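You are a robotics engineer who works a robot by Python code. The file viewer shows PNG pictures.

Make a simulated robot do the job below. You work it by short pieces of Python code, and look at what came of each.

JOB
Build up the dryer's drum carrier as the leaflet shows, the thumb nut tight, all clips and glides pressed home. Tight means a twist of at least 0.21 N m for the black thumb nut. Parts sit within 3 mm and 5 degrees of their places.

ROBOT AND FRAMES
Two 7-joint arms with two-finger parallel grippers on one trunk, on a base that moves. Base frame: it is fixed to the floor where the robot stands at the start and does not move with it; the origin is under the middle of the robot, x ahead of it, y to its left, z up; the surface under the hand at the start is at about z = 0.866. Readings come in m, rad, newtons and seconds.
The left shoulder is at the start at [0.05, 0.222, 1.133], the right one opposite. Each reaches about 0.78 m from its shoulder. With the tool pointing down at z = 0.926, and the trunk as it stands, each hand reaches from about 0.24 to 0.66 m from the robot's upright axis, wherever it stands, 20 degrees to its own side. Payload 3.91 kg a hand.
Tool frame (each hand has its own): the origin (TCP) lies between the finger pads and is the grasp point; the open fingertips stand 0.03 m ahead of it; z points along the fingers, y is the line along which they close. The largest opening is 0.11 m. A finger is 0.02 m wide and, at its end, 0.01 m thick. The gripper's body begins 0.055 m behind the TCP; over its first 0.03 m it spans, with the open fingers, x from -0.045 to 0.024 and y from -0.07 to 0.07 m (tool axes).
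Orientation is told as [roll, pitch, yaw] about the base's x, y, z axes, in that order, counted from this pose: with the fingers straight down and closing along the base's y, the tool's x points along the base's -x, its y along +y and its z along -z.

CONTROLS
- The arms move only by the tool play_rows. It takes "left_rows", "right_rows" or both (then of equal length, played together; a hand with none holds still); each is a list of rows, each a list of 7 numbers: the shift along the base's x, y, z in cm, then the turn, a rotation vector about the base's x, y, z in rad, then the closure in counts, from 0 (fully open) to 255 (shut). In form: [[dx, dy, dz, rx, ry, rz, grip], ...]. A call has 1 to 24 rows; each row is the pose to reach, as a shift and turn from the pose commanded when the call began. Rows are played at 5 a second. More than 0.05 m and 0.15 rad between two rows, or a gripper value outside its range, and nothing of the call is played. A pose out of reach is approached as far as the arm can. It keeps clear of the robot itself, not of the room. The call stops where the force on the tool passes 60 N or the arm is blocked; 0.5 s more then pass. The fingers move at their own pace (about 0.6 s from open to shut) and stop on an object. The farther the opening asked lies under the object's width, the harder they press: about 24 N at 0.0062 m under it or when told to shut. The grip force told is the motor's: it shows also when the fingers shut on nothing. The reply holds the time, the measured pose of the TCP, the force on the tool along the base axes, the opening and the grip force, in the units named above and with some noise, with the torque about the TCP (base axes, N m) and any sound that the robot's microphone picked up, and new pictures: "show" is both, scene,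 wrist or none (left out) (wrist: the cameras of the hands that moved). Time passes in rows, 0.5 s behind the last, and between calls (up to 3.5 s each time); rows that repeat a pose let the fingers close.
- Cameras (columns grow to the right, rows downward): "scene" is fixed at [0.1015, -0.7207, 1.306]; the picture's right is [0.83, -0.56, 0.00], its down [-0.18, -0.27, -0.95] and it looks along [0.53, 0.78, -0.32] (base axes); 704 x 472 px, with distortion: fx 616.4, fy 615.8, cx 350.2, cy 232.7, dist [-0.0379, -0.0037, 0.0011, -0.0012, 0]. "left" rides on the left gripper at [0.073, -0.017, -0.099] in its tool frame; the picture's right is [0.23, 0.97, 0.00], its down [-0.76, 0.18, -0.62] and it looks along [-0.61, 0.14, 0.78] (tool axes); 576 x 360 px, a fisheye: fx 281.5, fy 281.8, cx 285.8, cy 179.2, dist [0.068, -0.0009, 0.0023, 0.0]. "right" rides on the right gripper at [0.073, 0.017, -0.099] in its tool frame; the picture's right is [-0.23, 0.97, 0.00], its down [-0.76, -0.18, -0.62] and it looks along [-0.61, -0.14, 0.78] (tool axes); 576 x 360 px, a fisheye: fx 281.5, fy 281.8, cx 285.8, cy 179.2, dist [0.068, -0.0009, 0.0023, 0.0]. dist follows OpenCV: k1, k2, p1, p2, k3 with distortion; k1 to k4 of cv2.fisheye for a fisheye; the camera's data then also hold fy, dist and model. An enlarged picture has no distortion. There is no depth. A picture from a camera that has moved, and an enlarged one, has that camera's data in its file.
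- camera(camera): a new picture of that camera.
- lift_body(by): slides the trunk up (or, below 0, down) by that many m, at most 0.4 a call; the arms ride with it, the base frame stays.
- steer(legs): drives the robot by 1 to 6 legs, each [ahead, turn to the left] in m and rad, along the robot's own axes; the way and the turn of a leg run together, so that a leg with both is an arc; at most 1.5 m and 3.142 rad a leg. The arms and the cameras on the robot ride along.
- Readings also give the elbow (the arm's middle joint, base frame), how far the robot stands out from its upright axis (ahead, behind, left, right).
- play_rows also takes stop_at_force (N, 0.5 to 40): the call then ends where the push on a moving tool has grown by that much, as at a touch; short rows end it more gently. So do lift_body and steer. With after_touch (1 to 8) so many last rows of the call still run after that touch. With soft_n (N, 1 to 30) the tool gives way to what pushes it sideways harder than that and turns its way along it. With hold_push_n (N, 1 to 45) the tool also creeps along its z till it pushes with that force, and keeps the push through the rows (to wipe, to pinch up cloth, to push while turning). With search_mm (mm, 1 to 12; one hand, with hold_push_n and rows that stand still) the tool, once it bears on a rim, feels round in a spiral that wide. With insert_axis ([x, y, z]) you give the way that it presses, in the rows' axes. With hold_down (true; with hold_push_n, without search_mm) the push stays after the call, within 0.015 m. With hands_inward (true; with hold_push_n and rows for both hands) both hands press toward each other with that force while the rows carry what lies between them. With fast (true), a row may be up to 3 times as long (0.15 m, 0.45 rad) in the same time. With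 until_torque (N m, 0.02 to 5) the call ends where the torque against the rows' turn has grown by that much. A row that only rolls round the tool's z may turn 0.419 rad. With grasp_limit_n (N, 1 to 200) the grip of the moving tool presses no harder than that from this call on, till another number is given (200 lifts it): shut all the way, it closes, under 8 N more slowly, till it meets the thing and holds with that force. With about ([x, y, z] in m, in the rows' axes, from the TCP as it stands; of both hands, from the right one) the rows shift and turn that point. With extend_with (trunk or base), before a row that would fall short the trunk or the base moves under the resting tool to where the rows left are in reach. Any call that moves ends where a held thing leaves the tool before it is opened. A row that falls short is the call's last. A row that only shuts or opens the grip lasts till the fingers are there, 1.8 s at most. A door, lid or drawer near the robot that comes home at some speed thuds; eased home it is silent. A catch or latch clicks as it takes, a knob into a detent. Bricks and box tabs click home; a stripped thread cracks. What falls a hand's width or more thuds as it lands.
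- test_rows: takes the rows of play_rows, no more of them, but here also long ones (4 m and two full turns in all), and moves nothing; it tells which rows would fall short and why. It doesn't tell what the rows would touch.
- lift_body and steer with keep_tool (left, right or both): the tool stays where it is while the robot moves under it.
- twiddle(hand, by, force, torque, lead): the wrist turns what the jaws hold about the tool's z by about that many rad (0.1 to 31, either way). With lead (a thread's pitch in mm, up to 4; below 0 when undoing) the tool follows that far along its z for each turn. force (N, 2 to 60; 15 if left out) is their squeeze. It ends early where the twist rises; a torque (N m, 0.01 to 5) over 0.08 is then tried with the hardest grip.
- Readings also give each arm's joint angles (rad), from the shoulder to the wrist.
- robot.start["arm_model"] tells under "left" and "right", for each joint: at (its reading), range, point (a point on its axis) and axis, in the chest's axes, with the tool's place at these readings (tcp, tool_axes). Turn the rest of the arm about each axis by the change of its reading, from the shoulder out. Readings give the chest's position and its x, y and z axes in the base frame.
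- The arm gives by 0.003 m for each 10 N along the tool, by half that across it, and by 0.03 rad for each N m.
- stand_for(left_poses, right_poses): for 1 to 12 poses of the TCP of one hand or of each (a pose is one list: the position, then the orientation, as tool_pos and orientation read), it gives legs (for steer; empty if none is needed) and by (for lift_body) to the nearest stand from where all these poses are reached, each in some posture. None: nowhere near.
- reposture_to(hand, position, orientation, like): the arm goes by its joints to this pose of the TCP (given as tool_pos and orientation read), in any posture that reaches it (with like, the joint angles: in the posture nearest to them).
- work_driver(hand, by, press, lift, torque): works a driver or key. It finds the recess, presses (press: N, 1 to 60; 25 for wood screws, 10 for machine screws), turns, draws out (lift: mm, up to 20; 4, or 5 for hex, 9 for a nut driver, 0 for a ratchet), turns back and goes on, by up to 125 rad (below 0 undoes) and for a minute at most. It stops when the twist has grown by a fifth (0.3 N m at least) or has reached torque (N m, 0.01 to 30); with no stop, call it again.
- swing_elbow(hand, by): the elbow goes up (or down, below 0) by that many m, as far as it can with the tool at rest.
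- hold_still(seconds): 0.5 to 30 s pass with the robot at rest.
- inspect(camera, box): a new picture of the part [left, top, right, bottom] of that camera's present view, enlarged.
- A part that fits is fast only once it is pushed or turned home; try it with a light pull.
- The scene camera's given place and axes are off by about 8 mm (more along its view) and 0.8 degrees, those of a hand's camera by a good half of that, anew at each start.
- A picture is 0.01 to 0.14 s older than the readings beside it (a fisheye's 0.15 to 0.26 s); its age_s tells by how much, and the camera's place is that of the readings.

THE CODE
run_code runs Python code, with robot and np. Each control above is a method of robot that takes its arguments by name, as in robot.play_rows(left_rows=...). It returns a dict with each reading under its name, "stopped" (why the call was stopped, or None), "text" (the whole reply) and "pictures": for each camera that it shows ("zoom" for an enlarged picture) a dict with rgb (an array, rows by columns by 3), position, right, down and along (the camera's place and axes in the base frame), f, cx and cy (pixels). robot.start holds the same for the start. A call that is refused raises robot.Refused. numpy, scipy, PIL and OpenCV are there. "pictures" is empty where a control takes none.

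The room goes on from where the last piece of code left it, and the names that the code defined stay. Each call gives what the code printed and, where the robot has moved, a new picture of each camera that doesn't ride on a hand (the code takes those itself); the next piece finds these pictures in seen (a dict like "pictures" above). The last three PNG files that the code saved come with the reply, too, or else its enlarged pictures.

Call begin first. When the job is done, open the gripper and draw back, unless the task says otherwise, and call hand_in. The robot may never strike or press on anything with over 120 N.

Request:
begin()

```text
The code runs in /workdir/runs/start0.
time: 0.0
left_tool_pos: [0.2394, 0.1449, 1.2127]
left_orientation: [0.001, -0.001, 0.0]
left_force: [0.4, 0.2, -0.8]
left_torque: [0.02, 0.0, -0.02]
left_finger_gap: 0.1099
left_grip_force: 0.0
left_joint angles: [2.126, 0.696, -1.096, 2.049, -0.728, 2.011, -1.478]
left_elbow: [0.2483, 0.3997, 1.2644]
right_tool_pos: [0.3982, -0.0604, 1.1647]
right_orientation: [0.002, -0.003, -0.002]
right_force: [-0.1, -0.5, 1.0]
right_torque: [0.01, -0.01, 0.0]
right_finger_gap: 0.11
right_grip_force: 0.1
right_joint angles: [1.99, 0.379, -1.375, 1.564, -1.162, 1.902, -1.847]
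right_elbow: [0.3059, -0.3156, 1.2481]
trunk travel left (down, up): [-0.375, 0.107]
robot x, y, heading: [0.0001, -0.0023, 0.0]
stands out: [0.444, 0.293, 0.468, 0.378]
chest position: [0.0007, -0.0005, 1.133]
chest axes: [[1.0, 0.0, 0.0], [0.0, 1.0, 0.0], [0.0, 0.0, 1.0]]
at 0 s; pictures: scene
```

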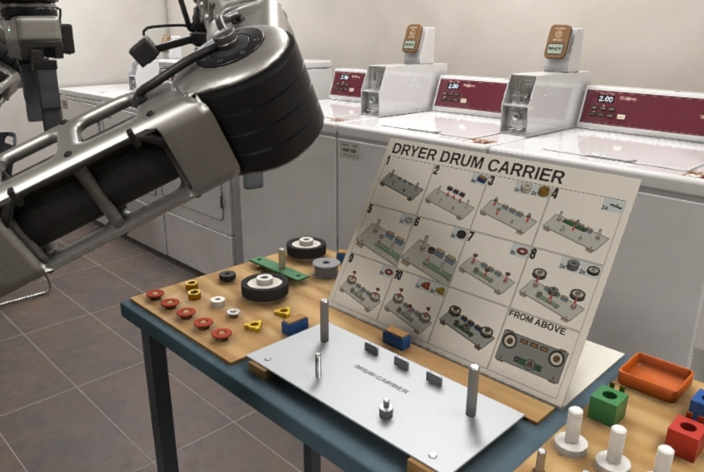

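```python
import cv2, json
from PIL import Image
print(robot.start.keys())
print(robot.start['arm_model'])
print({k:(v if k!='rgb' else v.shape) for k,v in robot.start['pictures']['scene'].items()})
def save(p,name):
    Image.fromarray(p['rgb']).save(name)
r=robot.inspect(camera='scene',box=[320,130,650,420]); save(r['pictures']['zoom'],'a.png'); print(r['text'])
r=robot.camera(camera='left'); save(r['pictures']['left'],'b.png'); print(r['text'])
r=robot.camera(camera='right'); save(r['pictures']['right'],'c.png')
print({k:(v if k!='rgb' else v.shape) for k,v in r['pictures']['right'].items()})
```

```text
dict_keys(['stopped', 'text', 'time', 'left_tool_pos', 'left_orientation', 'left_force', 'left_torque', 'left_finger_gap', 'left_grip_force', 'left_joint angles', 'left_elbow', 'right_tool_pos', 'right_orientation', 'right_force', 'right_torque', 'right_finger_gap', 'right_grip_force', 'right_joint angles', 'right_elbow', 'trunk travel left (down, up)', 'robot x, y, heading', 'stands out', 'chest position', 'chest axes', 'pictures', 'arm_model'])
{'left': {'at': [2.12529, 0.69569, -1.09642, 2.04832, -0.72798, 2.00992, -1.47882], 'range': [[-1.15192, 2.96706], [-0.40143, 2.56563], [-2.56563, 2.56563], [0.03491, 2.51327], [-2.86234, 2.86234], [-2.00713, 2.00713], [-3.00197, 3.00197]], 'point': [[0.05, 0.1578, 0.0], [0.05, 0.2222, 0.0], [0.1083, 0.2795, 0.0361], [0.2491, 0.3993, 0.1341], [0.2553, 0.3214, 0.1868], [0.239, 0.145, 0.2702], [0.239, 0.1449, 0.2152]], 'axis': [[0.0, -1.0, 0.0], [-0.5266, 0.0, 0.8501], [-0.6526, -0.6409, -0.4042], [0.7173, -0.3506, -0.6021], [0.083, 0.901, -0.4258], [0.9958, -0.0918, -0.0001], [0.0001, 0.0007, 1.0]], 'slides': [False, False, False, False, False, False, False], 'tcp': [0.239, 0.1448, 0.0802], 'tool_axes': [[-1.0, 0.0, 0.0001],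 [0.0, 1.0, -0.0007], [-0.0001, -0.0007, -1.0]]}, 'right': {'at': [1.99037, 0.37926, -1.37514, 1.56364, -1.16169, 1.90311, -1.84603], 'range': [[-1.15192, 2.96706], [-0.40143, 2.56563], [-2.56563, 2.56563], [0.03491, 2.51327], [-2.86234, 2.86234], [-2.00713, 2.00713], [-3.00197, 3.00197]], 'point': [[0.05, -0.1578, 0.0], [0.05, -0.2222, 0.0], [0.1257, -0.2553, 0.0338], [0.3075, -0.3142, 0.1191], [0.3483, -0.238, 0.1569], [0.3989, -0.0601, 0.2212], [0.399, -0.06, 0.1662]], 'axis': [[0.0, -1.0, 0.0], [0.4074, 0.0, -0.9132], [0.8483, -0.3703, 0.3785], [-0.4654, -0.1806, 0.8665], [0.2585, 0.9085, 0.3283], [-0.9618, 0.2739, -0.0005], [0.0011, 0.002, -1.0]], 'slides': [False, False, False, False, False, False, False], 'tcp': [0.3991, -0.0597, 0.0312], 'tool_axes': [[-1.0, 0.0022, -0.0011], [0.0022, 1.0, 0.002], [0.0011, 0.002, -1.0]]}}
{'position': array([ 0.1015, -0.7207,  1.306 ]), 'right': array([ 0.827 , -0.5622,  0.    ]), 'down': array([-0.1814, -0.2668, -0.9465]), 'along': array([ 0.5322,  0.7828, -0.3226]), 'f': 616.4, 'cx': 350.2, 'cy': 232.7, 'fy': 615.8, 'dist': array([-0.0379, -0.0037,  0.0011, -0.0012,  0.    ]), 'model': 'radial', 'age_s': 0.053, 'rgb': (472, 704, 3)}
1.61 times; it has an f, cx and cy of its own
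taken
{'position': array([ 0.3263, -0.0428,  1.2646]), 'right': array([0.2297, 0.9732, 0.0022]), 'down': array([ 0.7602, -0.1808,  0.624 ]), 'along': array([ 0.6076, -0.1417, -0.7815]), 'f': 281.5, 'cx': 285.8, 'cy': 179.2, 'fy': 281.8, 'dist': array([ 0.068 , -0.0009,  0.0023,  0.    ]), 'model': 'fisheye', 'age_s': 0.187, 'rgb': (360, 576, 3)}
at 0 s; pictures: a.png, b.png, c.png
```

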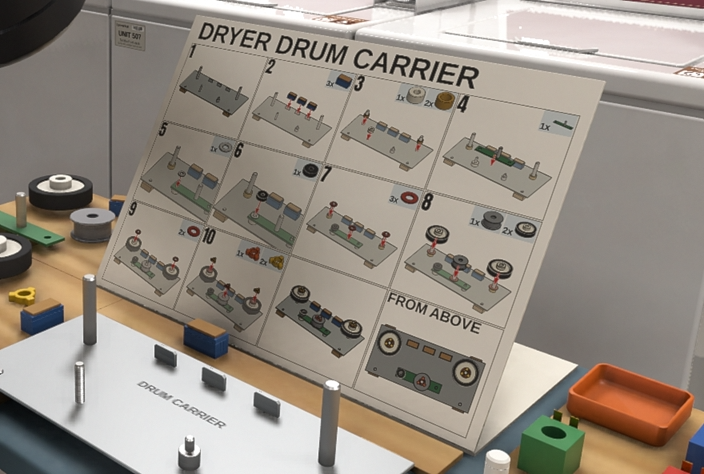

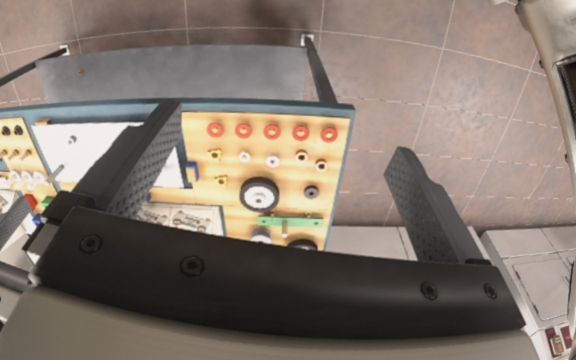

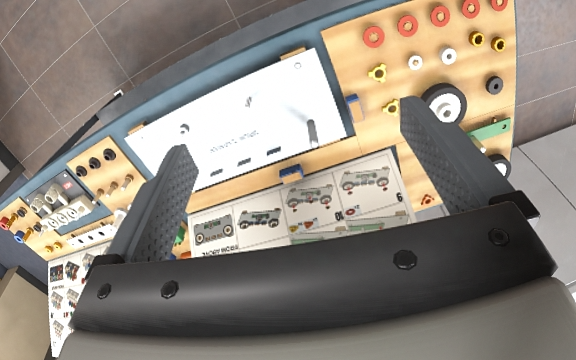

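```python
def zoom(cam,box,name=None):
    r=robot.inspect(camera=cam,box=[int(b) for b in box]); p=r['pictures']['zoom']
    if name: save(p,name)
    return p
zoom('scene',[375,150,505,235],'a.png')
zoom('scene',[475,165,630,262],'b.png')
zoom('scene',[350,200,480,285],'c.png')
```

```text
at 0 s; pictures: a.png, b.png, c.png
```

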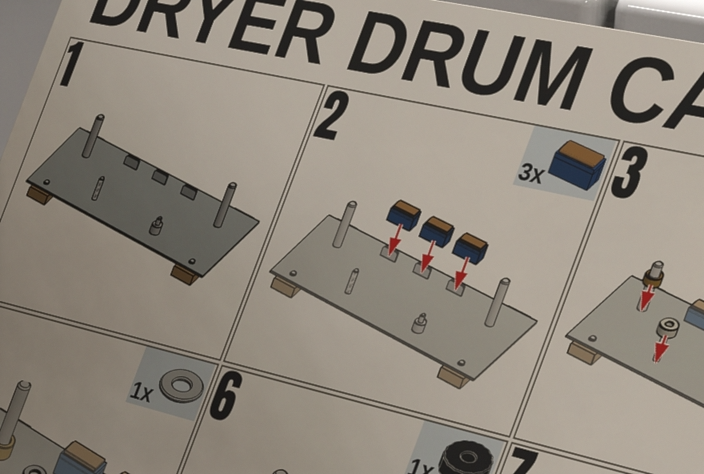

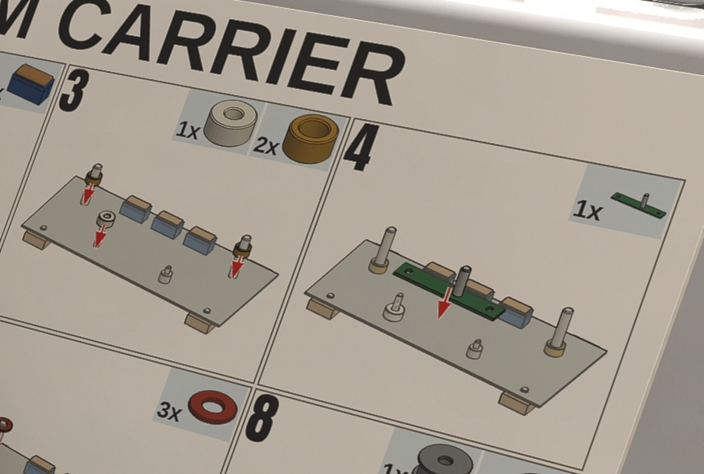

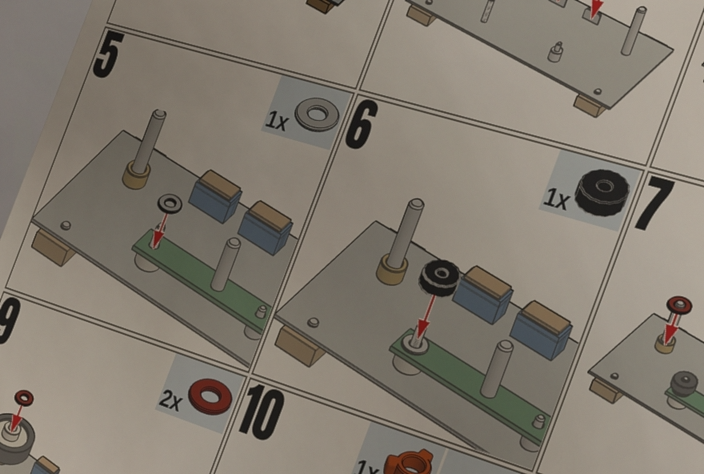

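```python
zoom('scene',[450,225,610,325],'a.png')
zoom('scene',[330,255,460,345],'b.png')
zoom('scene',[430,290,590,400],'c.png')
```

```text
at 0 s; pictures: a.png, b.png, c.png
```

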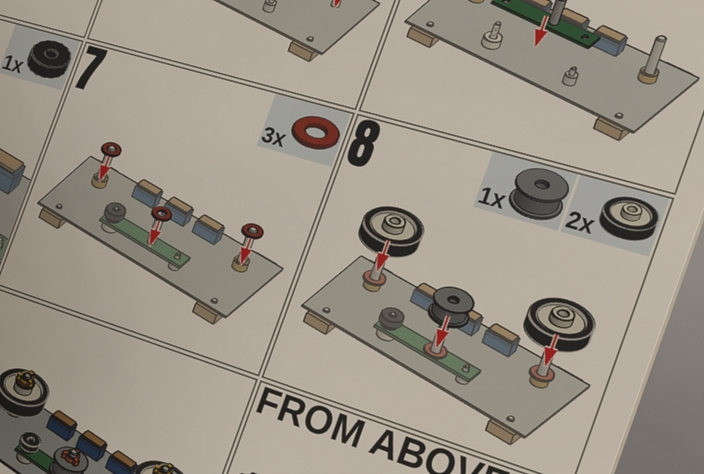

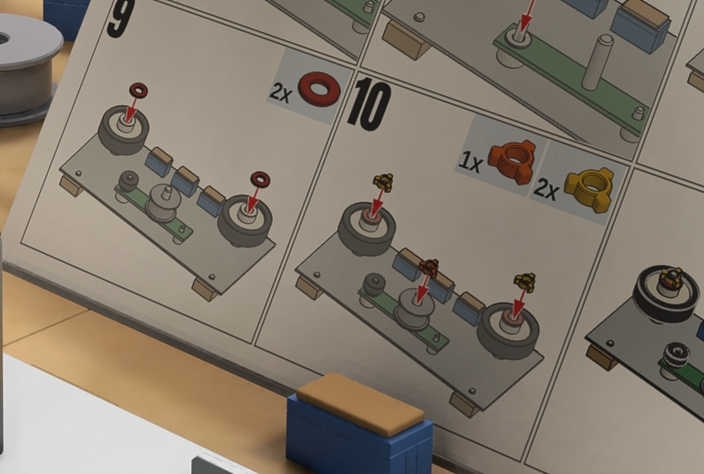

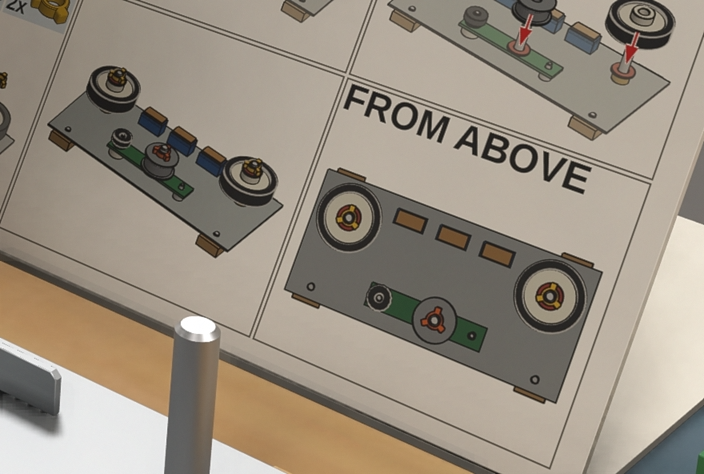

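```python
zoom('scene',[135,255,295,362],'a.png')
zoom('scene',[215,220,375,327],'b.png')
zoom('scene',[270,290,510,450],'c.png')
```

```text
at 0 s; pictures: a.png, b.png, c.png
```

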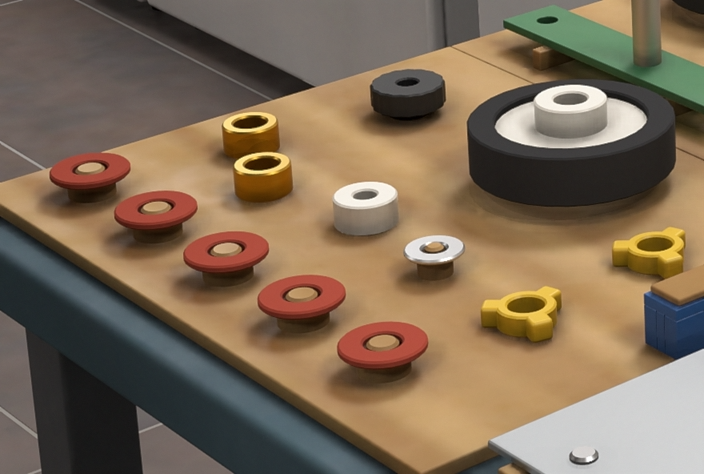

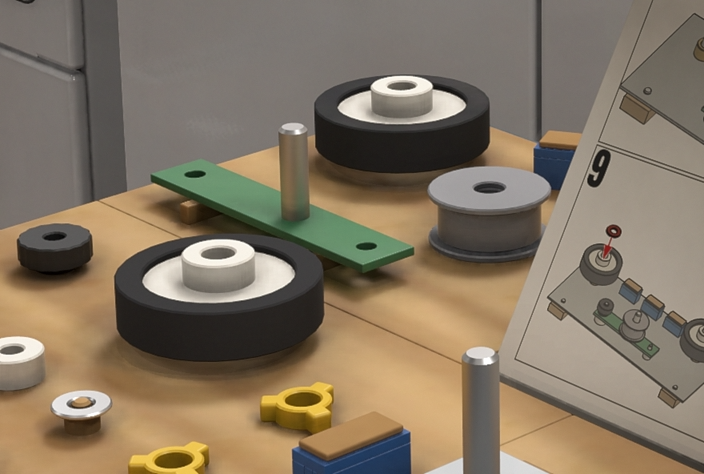

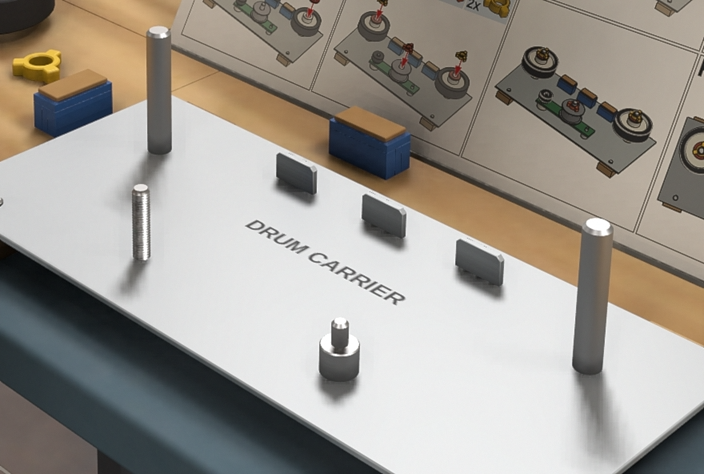

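```python
zoom('left',[170,100,360,260],'a.png')
zoom('right',[330,0,540,200],'b.png')
zoom('right',[120,30,380,220],'c.png')
```

```text
at 0 s; pictures: a.png, b.png, c.png
```

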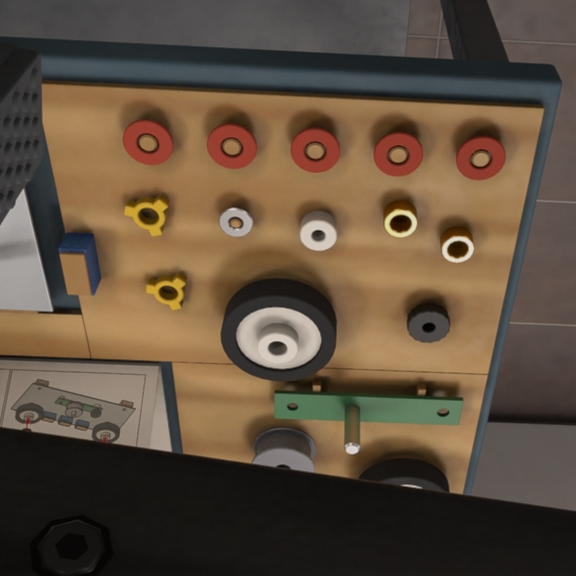

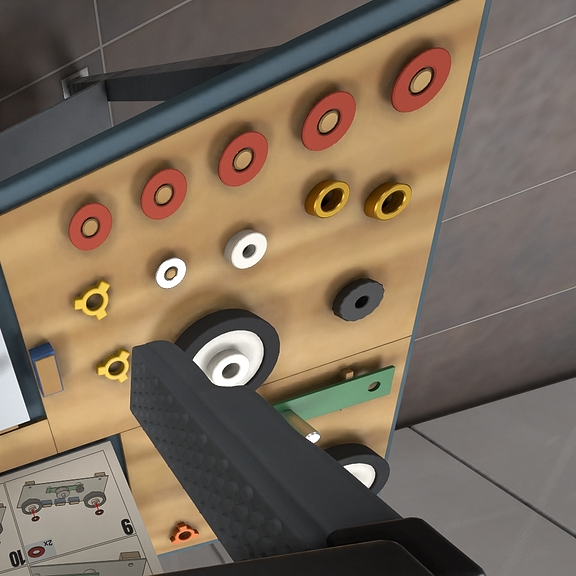

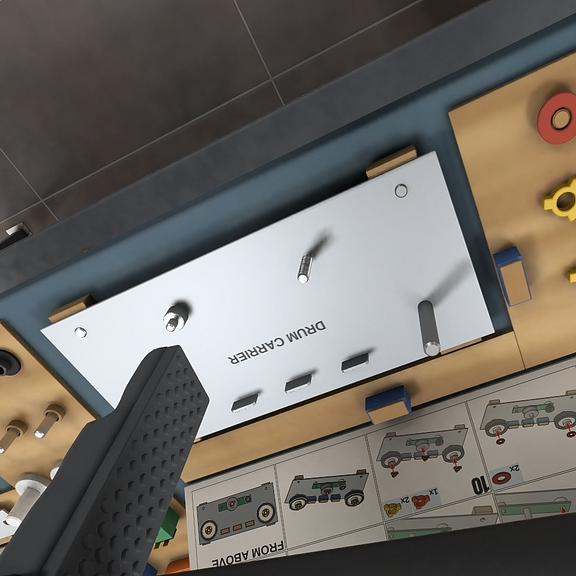

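```python
from scipy.spatial.transform import Rotation as Rot
from scipy.optimize import least_squares
np.set_printoptions(precision=4,suppress=True,linewidth=150)
def camR(p): return np.array([p['right'],p['down'],p['along']],float).T
def ray_c(p,u,v):
    fy=p.get('fy',p['f']); K=np.array([[p['f'],0,p['cx']],[0,fy,p['cy']],[0,0,1.]])
    pt=np.array([[[u,v]]],float)
    m=p.get('model')
    if m=='fisheye': x=cv2.fisheye.undistortPoints(pt,K,np.array(p['dist'],float))[0,0]
    elif m=='radial': x=cv2.undistortPoints(pt,K,np.array(p['dist'],float))[0,0]
    else: x=np.array([(u-p['cx'])/p['f'],(v-p['cy'])/fy])
    d=np.array([x[0],x[1],1.]); return d/np.linalg.norm(d)
def ray(p,u,v): return np.array(p['position'],float), camR(p)@ray_c(p,u,v)
def onz(p,u,v,z):
    o,d=ray(p,u,v); return o+d*(z-o[2])/d[2]
def proj(p,X):
    X=np.atleast_2d(X); c=(X-p['position'])@camR(p)
    fy=p.get('fy',p['f']); K=np.array([[p['f'],0,p['cx']],[0,fy,p['cy']],[0,0,1.]]); m=p.get('model')
    if m=='fisheye':
        r=np.hypot(c[:,0],c[:,1]); th=np.arctan2(r,c[:,2]); k=p['dist']
        td=th*(1+k[0]*th**2+k[1]*th**4+k[2]*th**6+k[3]*th**8); s=td/np.maximum(r,1e-12)
        return np.stack([p['f']*c[:,0]*s+p['cx'],fy*c[:,1]*s+p['cy']],1)
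    if m=='radial': return cv2.projectPoints(c,np.zeros(3),np.zeros(3),K,np.array(p['dist'],float))[0][:,0]
    return np.stack([p['f']*c[:,0]/c[:,2]+p['cx'],fy*c[:,1]/c[:,2]+p['cy']],1)
def tri(obs):
    A=np.zeros((3,3));b=np.zeros(3)
    for o,d in obs:
        M=np.eye(3)-np.outer(d,d);A+=M;b+=M@o
    X=np.linalg.solve(A,b); return X,[np.linalg.norm(np.cross(X-o,d)) for o,d in obs]
S=robot.start['pictures']['scene']
L=robot.camera(camera='left')['pictures']['left']; R=robot.camera(camera='right')['pictures']['right']
for n,s,l,r in [('red1',(222,333),(215,129),(373,36)),('red5',(155,293),(329,134),(497,3)),('nut',(227,274),(311,191),(494,84)),('wheel',(264,277),(258,200),(446,105))]:
    print(n,tri([ray(S,*s),ray(L,*l),ray(R,*r)]))
for n,s,r in [('shaftL top',(324,301),(313,140)),('stud top',(318,354),(247,105)),('pin',(386,399),(183,131)),('screwL',(268,359),(297,65)),('screwR',(433,456),(142,135)),('glide',(396,333),(291,176))]:
    print(n,tri([ray(S,*s),ray(R,*r)]))
p=zoom('right',[120,30,380,220]); print({k:(v if k!='rgb' else v.shape) for k,v in p.items()})
for n,s,z in [('wheel2',(306,239),0.90),('pulley',(326,262),0.89),('glide3',(343,252),0.885),('leafTL',(390,139),1.05),('shaftR',(473,367),0.95)]: print(n,onz(S,*s,z))
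```

```text
red1 (array([0.4126, 0.0592, 0.8751]), [np.float64(0.010664215509936632), np.float64(0.007801845879173097), np.float64(0.003205475829044433)])
red5 (array([0.3791, 0.2584, 0.8729]), [np.float64(0.01386010089835138), np.float64(0.00748012977240725), np.float64(0.006877945539255524)])
nut (array([0.5091, 0.2611, 0.8785]), [np.float64(0.011569701395153741), np.float64(0.008025407144709616), np.float64(0.0046675655927713245)])
wheel (array([0.5285, 0.1582, 0.9042]), [np.float64(0.008410301512288382), np.float64(0.012040561478519786), np.float64(0.003816366920002491)])
shaftL top (array([ 0.5177, -0.0497,  0.9385]), [np.float64(0.004496951009589249), np.float64(0.004497226743477517)])
stud top (array([ 0.4602, -0.1273,  0.9092]), [np.float64(0.004454384449096644), np.float64(0.004454550017472064)])
pin (array([ 0.4816, -0.2396,  0.896 ]), [np.float64(0.0028907533466279904), np.float64(0.002890875540153478)])
screwL (array([ 0.4296, -0.05  ,  0.8748]), [np.float64(0.00657686163211164), np.float64(0.006577029027382804)])
screwR (array([ 0.4781, -0.3263,  0.8746]), [np.float64(0.0024078294536240986), np.float64(0.002407838763784098)])
glide (array([ 0.6097, -0.0996,  0.8842]), [np.float64(0.006184583166312718), np.float64(0.00618468290000983)])
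{'position': array([ 0.3263, -0.0428,  1.2646]), 'right': array([0.2297, 0.9732, 0.0022]), 'down': array([ 0.7602, -0.1808,  0.624 ]), 'along': array([ 0.6076, -0.1417, -0.7815]), 'f': 531.7, 'cx': 377.0, 'cy': 414.5, 'age_s': 0.187, 'rgb': (576, 576, 3)}
wheel2 [0.6771 0.2817 0.9   ]
pulley [0.6572 0.1757 0.89  ]
glide3 [0.7192 0.2127 0.885 ]
leafTL [0.982  0.4092 1.05  ]
shaftR [ 0.5437 -0.3093  0.95  ]
at 0 s; pictures: 019_zoom.png
```

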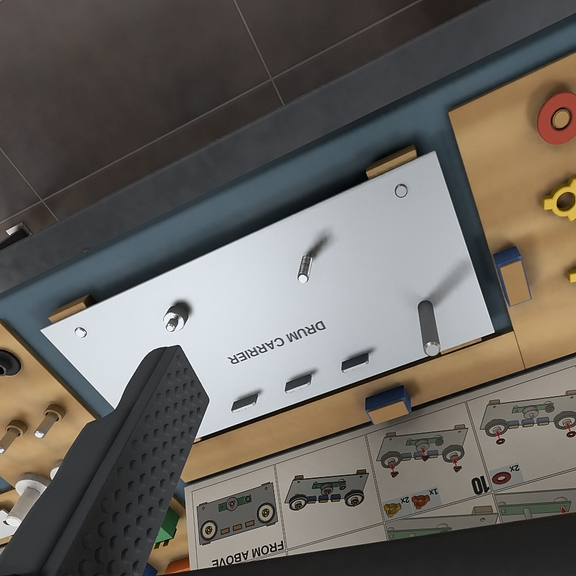

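```python
import time
t=time.time()
rs=[robot.hold_still(seconds=0.5) for i in range(8)]
print(time.time()-t)
print(rs[-1]['text'])
for k in ['left_tool_pos','left_orientation','right_tool_pos','right_orientation','left_force','robot x, y, heading','left_joint angles','chest position']:
    a=np.array([r[k] for r in rs]); print(k,a.mean(0),a.std(0))
ps=[robot.camera(camera='left') for i in range(4)]
print(ps[0].keys())
for p in ps: print(p['pictures']['left']['position'],p['pictures']['left']['along'])
poses=[[0.72,0.21,0.90,0,0,0.17],[0.68,0.28,0.91,0,0,0.17],[0.38,0.26,0.90,0,0,0.17],[0.56,-0.31,0.92,0,0,0.17],[0.56,-0.31,1.0,0,0,0.17],[0.46,-0.13,0.92,0,0,0.17]]
print(robot.stand_for(left_poses=poses)['text'])
print(robot.stand_for(right_poses=poses)['text'])
```

```text
4.382324934005737
time: 4.1
left_tool_pos: [0.2394, 0.1449, 1.2127]
left_orientation: [0.001, -0.001, 0.0]
left_force: [-0.1, 0.7, 0.8]
left_mean force: [-0.26, 0.2, 0.01]
left_torque: [0.04, -0.01, 0.02]
left_finger_gap: 0.1099
left_grip_force: 0.1
left_joint angles: [2.126, 0.696, -1.096, 2.049, -0.728, 2.011, -1.478]
left_elbow: [0.2483, 0.3997, 1.2644]
right_tool_pos: [0.3982, -0.0604, 1.1647]
right_orientation: [0.002, -0.003, -0.002]
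right_force: [0.9, 0.9, -0.1]
right_mean force: [-0.09, 0.31, -0.04]
right_torque: [0.0, 0.03, 0.01]
right_finger_gap: 0.11
right_grip_force: 0.1
right_joint angles: [1.99, 0.379, -1.375, 1.564, -1.162, 1.902, -1.847]
right_elbow: [0.3059, -0.3156, 1.2481]
trunk travel left (down, up): [-0.375, 0.107]
robot x, y, heading: [0.0001, -0.0023, 0.0]
stands out: [0.444, 0.293, 0.468, 0.378]
chest position: [0.0007, -0.0005, 1.133]
chest axes: [[1.0, 0.0, 0.0], [0.0, 1.0, 0.0], [0.0, 0.0, 1.0]]
left_tool_pos [0.2394 0.1449 1.2127] [0. 0. 0.]
left_orientation [ 0.0009 -0.001   0.    ] [0.0003 0.     0.    ]
right_tool_pos [ 0.3982 -0.0604  1.1647] [0. 0. 0.]
right_orientation [ 0.002 -0.003 -0.002] [0. 0. 0.]
left_force [-0.1875  0.125  -0.15  ] [0.5183 0.4737 0.5244]
robot x, y, heading [ 0.0001 -0.0023  0.    ] [0. 0. 0.]
left_joint angles [ 2.126  0.696 -1.096  2.049 -0.728  2.011 -1.478] [0. 0. 0. 0. 0. 0. 0.]
chest position [ 0.0007 -0.0005  1.133 ] [0. 0. 0.]
dict_keys(['stopped', 'text', 'taken', 'pictures'])
[0.1649 0.1274 1.3115] [ 0.6072  0.1422 -0.7818]
[0.1649 0.1274 1.3115] [ 0.6072  0.1422 -0.7818]
[0.1649 0.1274 1.3115] [ 0.6072  0.1422 -0.7818]
[0.1649 0.1274 1.3115] [ 0.6072  0.1422 -0.7818]
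legs: [[0.075, 0.0], [0.0, -1.047]]
by: 0.1
legs: [[0.0, 0.785], [0.1061, 0.0], [0.0, 0.262]]
by: -0.1
at 4 s; pictures: scene
```

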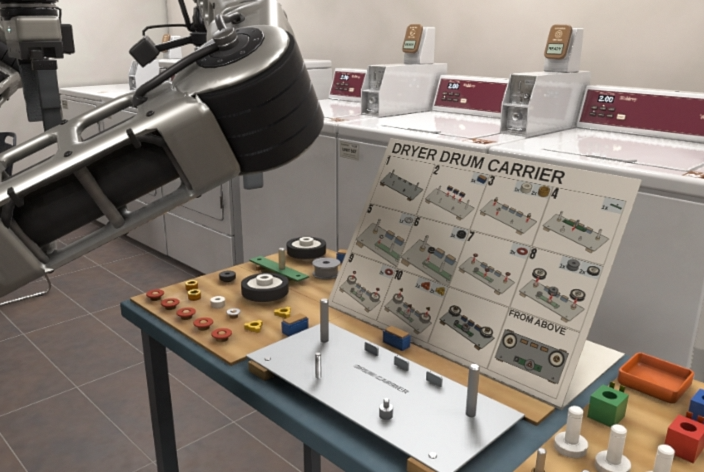

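```python
R0=np.diag([-1.,1,-1])
def Rori(o): return Rot.from_euler('xyz',o).as_matrix()@R0
def oriR(R): return Rot.from_matrix(R@R0.T).as_euler('xyz')
ST={'last':robot.hold_still(seconds=0.5)}
GR={'left':0,'right':0}
def upd(r):
    if 'left_tool_pos' in r or 'right_tool_pos' in r:
        d=dict(ST['last']); d.update(r); ST['last']=d
    return r
def pose(h='left'):
    r=ST['last']; return np.array(r[h+'_tool_pos'],float),Rori(r[h+'_orientation'])
def brief(h='left'):
    r=ST['last']; print(h,'pos',r[h+'_tool_pos'],'ori',r[h+'_orientation'],'F',r[h+'_force'],'gap',r[h+'_finger_gap'],'gf',r[h+'_grip_force'],'stop',r['stopped'])
def mkrows(dp,rv,g,step=0.03,rstep=0.12,ease=True):
    n=int(max(1,np.ceil(np.linalg.norm(dp)/step),np.ceil(np.linalg.norm(rv)/rstep)))
    return [[*(np.array(dp)*100*(i+1)/n),*(np.array(rv)*(i+1)/n),g] for i in range(n)]
def play(h,rows,**kw):
    rows=[[float(x) for x in r] for r in rows]
    r=robot.play_rows(**{h+'_rows':rows},**kw); upd(r); return r
def rel(h,dp,rv=(0,0,0),g=None,step=0.03,rstep=0.12,**kw):
    if g is not None: GR[h]=g
    dp=np.array(dp,float); rv=np.array(rv,float)
    n=int(max(1,np.ceil(np.linalg.norm(dp)/step-1e-9),np.ceil(np.linalg.norm(rv)/rstep-1e-9)))
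    k=int(np.ceil(n/24))
    for i in range(k):
        r=play(h,mkrows(dp/k,rv/k,GR[h],step*1.0001,rstep*1.0001),**kw)
        if r['stopped']: print('STOP',r['stopped']); break
    return r
def goto(h,p,o,g=None,fine=0,**kw):
    Rt=Rori(o) if np.ndim(o)==1 else o
    p0,R=pose(h)
    r=rel(h,np.array(p)-p0,Rot.from_matrix(Rt@R.T).as_rotvec(),g,**kw)
    for i in range(fine):
        if r['stopped']: break
        p0,R=pose(h); dp=np.array(p)-p0; rv=Rot.from_matrix(Rt@R.T).as_rotvec()
        if np.linalg.norm(dp)<0.00025 and np.linalg.norm(rv)<0.0025: break
        if np.linalg.norm(dp)>0.01 or np.linalg.norm(rv)>0.06: print('far off',dp,rv); break
        r=rel(h,dp,rv)
    return r
def test(h,p,o):
    Rt=Rori(o); p0,R=pose(h)
    rows=mkrows(np.array(p)-p0,Rot.from_matrix(Rt@R.T).as_rotvec(),GR[h],0.05,0.3)
    return robot.test_rows(**{h+'_rows':[[float(x) for x in r] for r in rows]})['text']
PICS={}
def snap(h='left',name=None,key=None):
    p=robot.camera(camera=h)['pictures'][h]
    if h!='scene': p['tp'],p['tR']=pose(h)
    if name: save(p,name)
    if key: PICS[key]=p
    return p
print(test('left',[0.45,0.17,1.08],[0,0,0]))
r=goto('left',[0.45,0.17,1.08],[0,0,0]); print(r['text'])
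snap('left','a.png')
```

```text
every row is in reach
time: 6.8
left_tool_pos: [0.4478, 0.169, 1.0796]
left_orientation: [0.001, 0.005, 0.0]
left_force: [-1.1, -0.4, 0.6]
left_torque: [-0.03, -0.04, 0.06]
left_finger_gap: 0.1099
left_grip_force: 0.0
left_joint angles: [1.913, 0.688, -1.595, 1.663, -1.285, 1.74, -2.147]
left_elbow: [0.2792, 0.3962, 1.2164]
right_tool_pos: [0.3982, -0.0605, 1.1647]
right_orientation: [0.002, -0.003, -0.002]
right_force: [0.5, 0.0, -0.4]
right_torque: [0.01, -0.01, 0.0]
right_finger_gap: 0.11
right_grip_force: 0.0
right_joint angles: [1.988, 0.38, -1.377, 1.569, -1.164, 1.899, -1.845]
right_elbow: [0.3095, -0.3159, 1.2545]
left joints allow a turn about the tool's z of: [0.873, -5.411]
trunk travel left (down, up): [-0.375, 0.107]
robot x, y, heading: [0.0001, -0.0023, 0.0]
stands out: [0.496, 0.293, 0.458, 0.379]
chest position: [0.0, 0.0004, 1.1348]
chest axes: [[1.0, 0.0, 0.0001], [0.0, 1.0, 0.0], [-0.0001, 0.0, 1.0]]
at 7 s; pictures: scene, a.png
```

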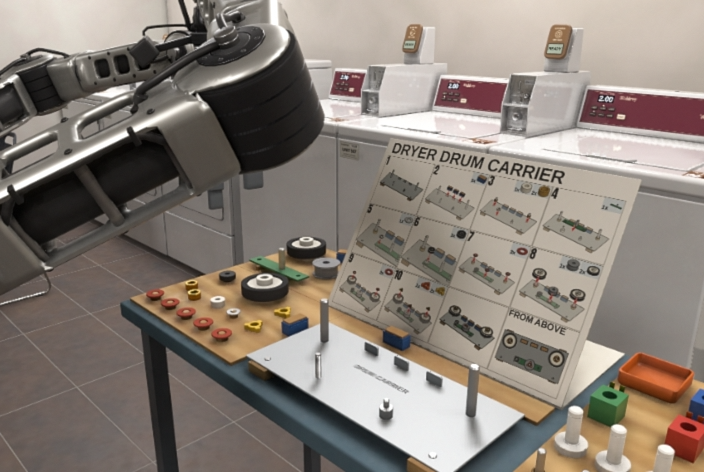

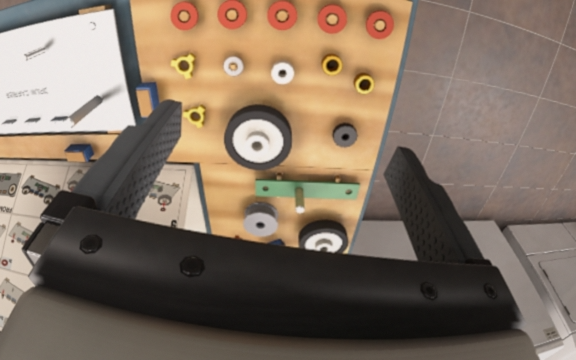

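```python
snap('left',None,'s0')
r=goto('left',[0.57,0.22,1.08],[0,-0.15,0]); brief()
snap('left','a.png','s1')
zoom('left',[130,90,400,260],'b.png')
```

```text
left pos [0.5699, 0.2201, 1.0794] ori [-0.002, -0.149, -0.003] F [-0.9, -0.2, 0.4] gap 0.1099 gf 0.1 stop None
at 8 s; pictures: scene, a.png, b.png
```

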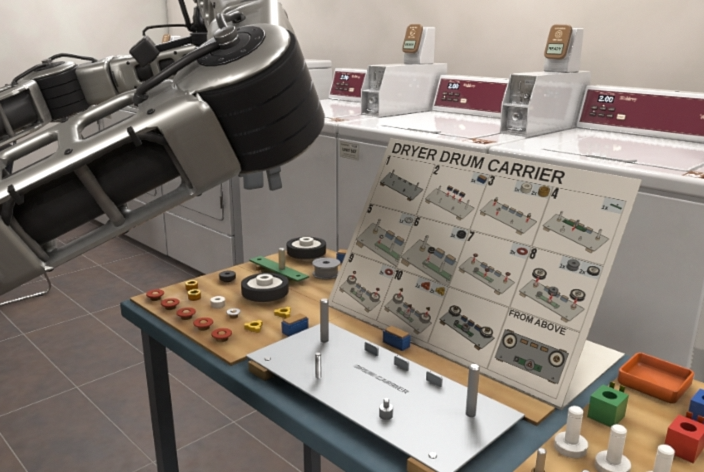

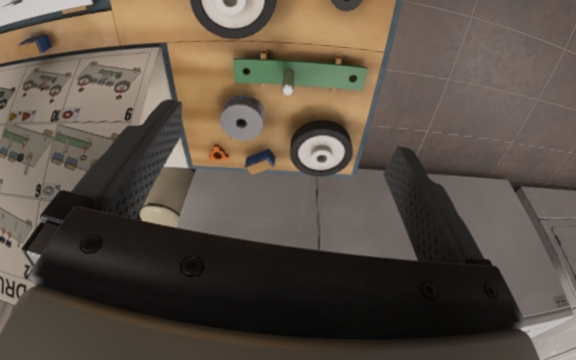

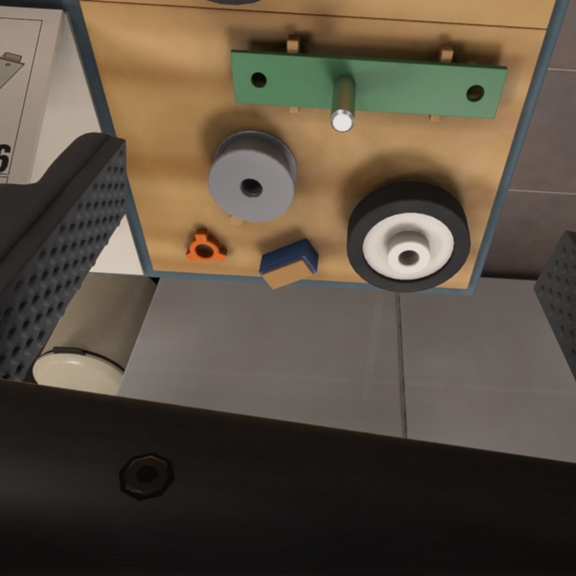

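```python
p=PICS['s1']
for n,s,z in [('oclip',(218,153),0.872),('glide3',(260,166),0.888),('wheel2',(321,158),0.898),('pulley',(242,123),0.888),('armshaft',(288,90),0.915),('hole1',(246,71),0.878),('hole2',(353,78),0.878),('leaf BL',(163,43),0.868),('board far',(190,167),0.866),('board far2',(354,172),0.866)]:
    print(n,onz(p,*s,z))
p0=PICS['s0']
print('wheel2',tri([ray(p,321,158),ray(p0,323,243)]),'pulley',tri([ray(p,242,123),ray(p0,261,225)]),'shaft',tri([ray(p,288,90),ray(p0,300,209)]))
r=goto('left',[0.50,0.13,1.12],[0,-0.25,-0.6]); brief()
snap('left','a.png','s2')
zoom('scene',[320,120,680,420],'b.png')
```

```text
oclip [0.7632 0.156  0.872 ]
glide3 [0.758 0.218 0.888]
wheel2 [0.7138 0.2913 0.898 ]
pulley [0.6913 0.185  0.888 ]
armshaft [0.6198 0.2266 0.915 ]
hole1 [0.627  0.1798 0.878 ]
hole2 [0.6061 0.2964 0.878 ]
leaf BL [0.6137 0.0803 0.868 ]
board far [0.8092 0.1121 0.866 ]
board far2 [0.7557 0.3595 0.866 ]
wheel2 (array([0.7475, 0.305 , 0.8588]), [np.float64(0.000613725733462308), np.float64(0.0006141700302111284)]) pulley (array([0.6892, 0.1852, 0.891 ]), [np.float64(0.00012763693942474032), np.float64(0.00013078291199194837)]) shaft (array([0.619 , 0.2263, 0.9168]), [np.float64(0.0002760793844170472), np.float64(0.0002771650059026764)])
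left pos [0.5012, 0.1293, 1.1232] ori [0.001, -0.257, -0.598] F [1.1, 0.5, -0.4] gap 0.1099 gf 0.1 stop None
at 10 s; pictures: scene, a.png, b.png
```

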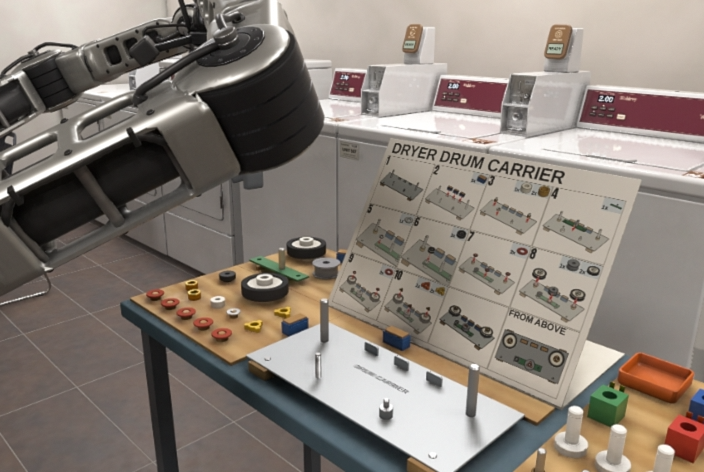

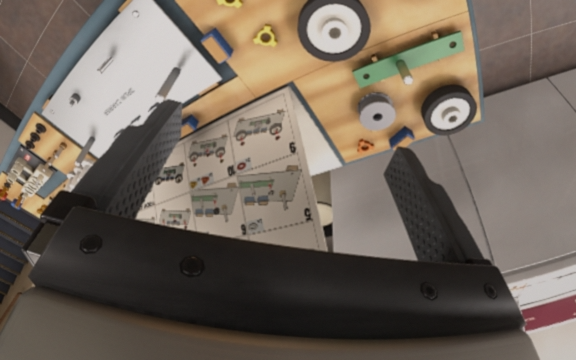

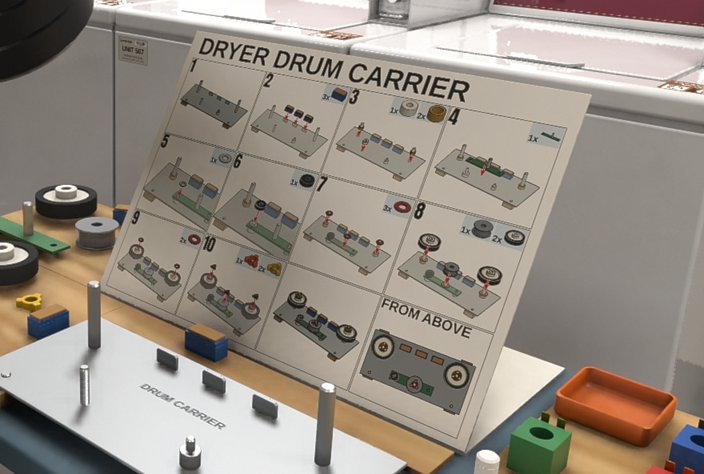

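```python
def onplane(p,u,v,P,n):
    o,d=ray(p,u,v); return o+d*((np.array(P)-o)@n)/(d@n)
BL=onz(S,330,304,0.868); BR=onz(S,562,407,0.868); print(BL,BR)
e=(BL-BR)/np.linalg.norm(BL-BR)
print('TL',onplane(S,390,139,BL,e),'TR',onplane(S,641,180,BR,e))
r=goto('left',[0.36,0.20,1.08],[0,0.0,0]); brief()
print(test('left',[0.33,0.20,1.08],[0,0.55,0]))
snap('left','a.png')
```

```text
[0.5921 0.06   0.868 ] [ 0.6686 -0.3423  0.868 ]
TL [0.7303 0.0863 1.1232] TR [ 0.8128 -0.3148  1.1245]
left pos [0.3596, 0.2018, 1.0795] ori [-0.005, 0.003, 0.003] F [0.1, -0.4, 0.4] gap 0.1099 gf 0.1 stop None
every row is in reach
at 11 s; pictures: scene, a.png
```

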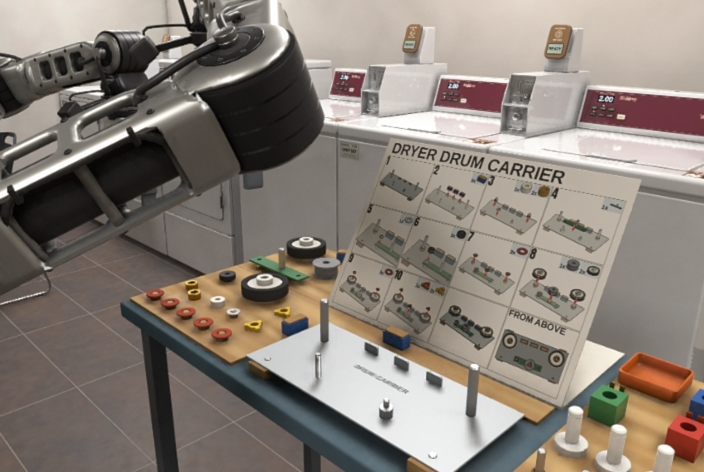

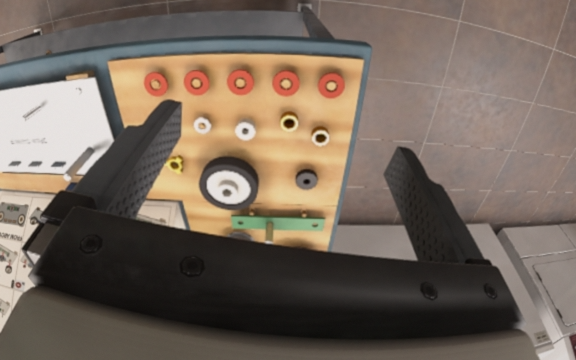

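```python
snap('left',None,'s3')
r=goto('left',[0.33,0.20,1.08],[0,0.6,0]); brief()
p=snap('left','a.png','s4')
```

```text
left pos [0.3311, 0.2003, 1.0795] ori [0.001, 0.6, -0.004] F [0.0, 0.2, 0.2] gap 0.1099 gf 0.0 stop None
at 13 s; pictures: scene, a.png
```

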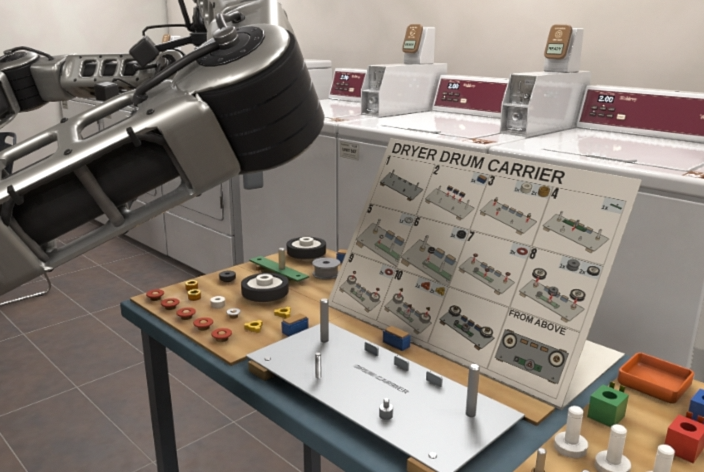

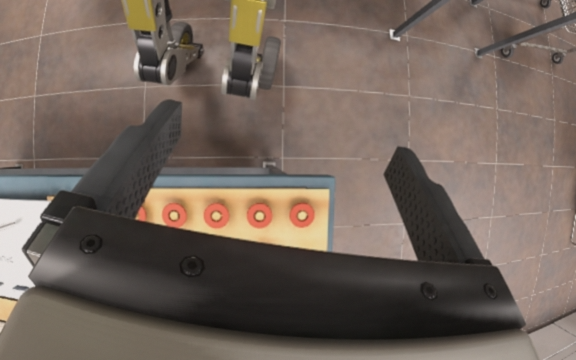

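```python
p=PICS['s4']
for z in (0.1,0.3,0.4,0.5): print(z,onz(p,240,96,z),onz(p,155,83,z),onz(p,275,65,z))
print('edge',onz(p,333,178,0.86),onz(p,40,172,0.86),'foot',onz(p,269,164,0))
AM=robot.start['arm_model']
def fk(q,h='left'):
    m=AM[h]; Rm=np.eye(3); t=np.zeros(3)
    pts=[]
    for i in range(7):
        a=np.array(m['axis'][i]); a=a/np.linalg.norm(a); P=np.array(m['point'][i])
        pts.append(Rm@P+t)
        Ri=Rot.from_rotvec(a*(q[i]-m['at'][i])).as_matrix()
        t=Rm@(P-Ri@P)+t; Rm=Rm@Ri
    return Rm@np.array(m['tcp'])+t, Rm@np.array(m['tool_axes']).T, np.array(pts)
r=ST['last']; a,b,c=fk(r['left_joint angles']); print(a+r['chest position'],r['left_tool_pos'],oriR(b))
print(np.linalg.norm(c[3]-c[1]),np.linalg.norm(c[5]-c[3]))
def ik(p,R,q0,h='left',margin=0.05):
    rg=np.array(AM[h]['range']); lo=rg[:,0]+margin; hi=rg[:,1]-margin
    def f(q):
        a,b,_=fk(q,h); return np.r_[(a-p)*10,Rot.from_matrix(b@R.T).as_rotvec(),0.002*(q-q0)]
    s=least_squares(f,np.clip(q0,lo+1e-3,hi-1e-3),bounds=(lo,hi)); return s.x,np.linalg.norm(s.fun[:6])
def Rz(a): return Rot.from_euler('z',a).as_matrix()
q0=np.array([1.5,0.5,-1.3,1.5,-1.2,1.3,-1.0])
T=[('oclip',[0.763,0.156,0.895],0),('wheel2',[0.714,0.291,0.90],0),('red1',[0.41,0.06,0.90],0),('red5',[0.38,0.26,0.90],0),('shR',[0.56,-0.31,0.9],0),('shRhi',[0.56,-0.31,1.0],0),('stud',[0.46,-0.127,0.92],0),('studhi',[0.46,-0.127,1.0],0),('tab',[0.56,-0.2,0.91],-1.4)]
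for st in [(0.075,0,-1.047,0.1),(0.08,0,-0.8,0.05),(0.08,0,-0.6,0.05),(0.1,0,-0.5,0.1)]:
    print(st)
    for n,P,y in T:
        Pc=Rz(-st[2])@(np.array(P)-[st[0],st[1],1.133+st[3]]); q,e=ik(Pc,Rz(-st[2])@Rori([0,0,y]),q0); print('  ',n,q.round(2),round(e,3))
```

```text
0.1 [0.1057 0.1018 0.1   ] [ 0.11   -0.2454  0.1   ] [-0.0462  0.212   0.1   ]
0.3 [0.1459 0.1163 0.3   ] [ 0.1494 -0.1678  0.3   ] [0.0216 0.2065 0.3   ]
0.4 [0.166  0.1236 0.4   ] [ 0.1691 -0.1289  0.4   ] [0.0555 0.2038 0.4   ]
0.5 [0.1861 0.1309 0.5   ] [ 0.1888 -0.0901  0.5   ] [0.0894 0.2011 0.5   ]
edge [0.3355 0.2895 0.86  ] [ 0.3965 -0.1002  0.86  ] foot [0.3482 0.2702 0.    ]
[0.3323 0.1996 1.078 ] [0.3311, 0.2003, 1.0795] [-0.0003  0.5996 -0.0034]
0.29830874476735514 0.28860637376521614
(0.075, 0, -1.047, 0.1)
   oclip [ 1.19  1.74 -1.85  1.23 -1.25  0.98 -2.7 ] 0.0
   wheel2 [ 1.77  2.14 -2.09  1.26 -1.57  1.2  -2.95] 0.004
   red1 [-0.75  2.19 -0.61  2.46 -2.64  0.25 -0.48] 0.268
   red5 [-0.06  1.96 -2.08  2.38 -1.03 -0.63 -2.95] 0.0
   shR [ 1.34  0.74 -1.69  1.34 -1.68  1.27 -1.47] 0.0
   shRhi [ 1.5   0.8  -1.61  1.45 -1.61  1.48 -1.45] 0.0
   stud [ 1.2   1.27 -1.66  2.26 -1.95  1.31 -1.04] 0.0
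   studhi [ 1.35  1.33 -1.52  2.36 -1.72  1.5  -1.06] 0.0
   tab [ 1.33  1.11 -1.71  1.77 -1.75  1.25 -2.79] 0.0
(0.08, 0, -0.8, 0.05)
   oclip [ 1.25  1.46 -1.55  1.24 -1.51  1.28 -2.57] 0.0
   wheel2 [ 1.25  1.8  -1.68  1.36 -1.4   1.18 -2.82] 0.0
   red1 [ 0.91  1.54 -1.41  2.46 -1.73  1.34 -1.42] 0.287
   red5 [ 0.56  2.43 -1.95  2.46 -1.59  0.31 -2.57] 0.165
   shR [ 1.45  0.34 -1.69  1.07 -1.6   1.38 -1.6 ] 0.0
   shRhi [ 1.61  0.37 -1.62  1.13 -1.53  1.56 -1.58] 0.0
   stud [ 1.4   0.92 -1.65  2.14 -1.77  1.45 -1.11] 0.0
   studhi [ 1.54  0.93 -1.51  2.17 -1.56  1.61 -1.1 ] 0.0
   tab [ 1.47  0.74 -1.69  1.6  -1.65  1.38 -2.87] 0.0
(0.08, 0, -0.6, 0.05)
   oclip [ 1.34  1.11 -1.57  1.06 -1.56  1.35 -2.59] 0.0
   wheel2 [ 1.25  1.48 -1.54  1.27 -1.51  1.29 -2.77] 0.0
   red1 [ 1.1   1.26 -1.53  2.46 -1.88  1.46 -1.32] 0.109
   red5 [ 0.62  2.23 -1.6   2.46 -1.63  0.64 -2.38] 0.194
   shR [ 1.43 -0.06 -1.69  0.64 -1.56  1.39 -1.83] 0.0
   shRhi [ 1.61 -0.02 -1.63  0.74 -1.5   1.56 -1.79] 0.0
   stud [ 1.46  0.63 -1.69  1.95 -1.72  1.43 -1.21] 0.0
   studhi [ 1.59  0.65 -1.57  1.98 -1.55  1.58 -1.2 ] 0.0
   tab [ 1.54  0.41 -1.8   1.38 -1.57  1.32 -2.95] 0.026
(0.1, 0, -0.5, 0.1)
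   oclip [ 1.28  0.94 -1.61  0.99 -1.57  1.25 -2.58] 0.0
   wheel2 [ 1.19  1.32 -1.59  1.24 -1.53  1.18 -2.73] 0.0
   red1 [ 1.17  1.08 -1.83  2.43 -2.17  1.34 -1.19] 0.0
   red5 [-0.33  2.07 -0.96  2.46 -2.48  0.39 -1.39] 0.112
   shR [ 1.29 -0.35 -1.57  0.27 -1.73  1.33 -2.01] 0.019
   shRhi [ 1.52 -0.22 -1.67  0.56 -1.53  1.48 -1.86] 0.0
   stud [ 1.4   0.45 -1.78  1.85 -1.81  1.34 -1.2 ] 0.0
   studhi [ 1.53  0.48 -1.67  1.93 -1.65  1.47 -1.19] 0.0
   tab [ 1.49  0.22 -1.91  1.26 -1.57  1.2  -2.95] 0.039
at 13 s; pictures: none, as the robot has not moved
```

```python
def base_pic(h='left'):
    # camera model of the whole view from the present pose (nominal)
    return snap(h)
def look(P,size=0.05,h='left',name=None,bp=None,minpx=96):
    bp=bp or snap(h); P=np.array(P,float)
    uv=proj(bp,P)[0]; d=np.linalg.norm(P-bp['position'])
    w=max(minpx,size/d*bp['f']); H,W=bp['rgb'].shape[:2]
    asp=1.0 if h!='scene' else 472/704
    x0=np.clip(uv[0]-w/2,0,W-w); y0=np.clip(uv[1]-w*asp/2,0,H-w*asp)
    p=zoom(h,[round(x0),round(y0),round(x0+w),round(y0+w*asp)],name)
    if h!='scene': p['tp'],p['tR']=pose(h)
    return p
REDS=np.array([[0.4126,0.0592,0.876],[0.404,0.109,0.876],[0.395,0.159,0.876],[0.387,0.209,0.876],[0.378,0.258,0.876]])
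p=PICS['s3']
for i,uv in enumerate([(156,83),(197,82),(240,81),(286,83),(331,85)]): REDS[i]=onz(p,*uv,0.876)
print(REDS)
goto('left',[0.38,0.16,1.0],[0,0.0,0.17]); brief()
bp=snap('left','a.png')
t=time.time()
z=look(REDS[2],0.15,bp=bp,name='b.png'); z=look(REDS[2],0.04,bp=bp,name='c.png'); print(time.time()-t,z['f'])
```

```text
[[0.4164 0.0594 0.876 ]
 [0.407  0.1088 0.876 ]
 [0.3966 0.157  0.876 ]
 [0.3879 0.2071 0.876 ]
 [0.3778 0.2561 0.876 ]]
left pos [0.3794, 0.1597, 0.9978] ori [-0.002, -0.002, 0.171] F [-0.3, -0.7, -0.8] gap 0.1099 gf 0.0 stop None
4.9518725872039795 1544.0
at 15 s; pictures: scene, a.png, b.png, c.png
```

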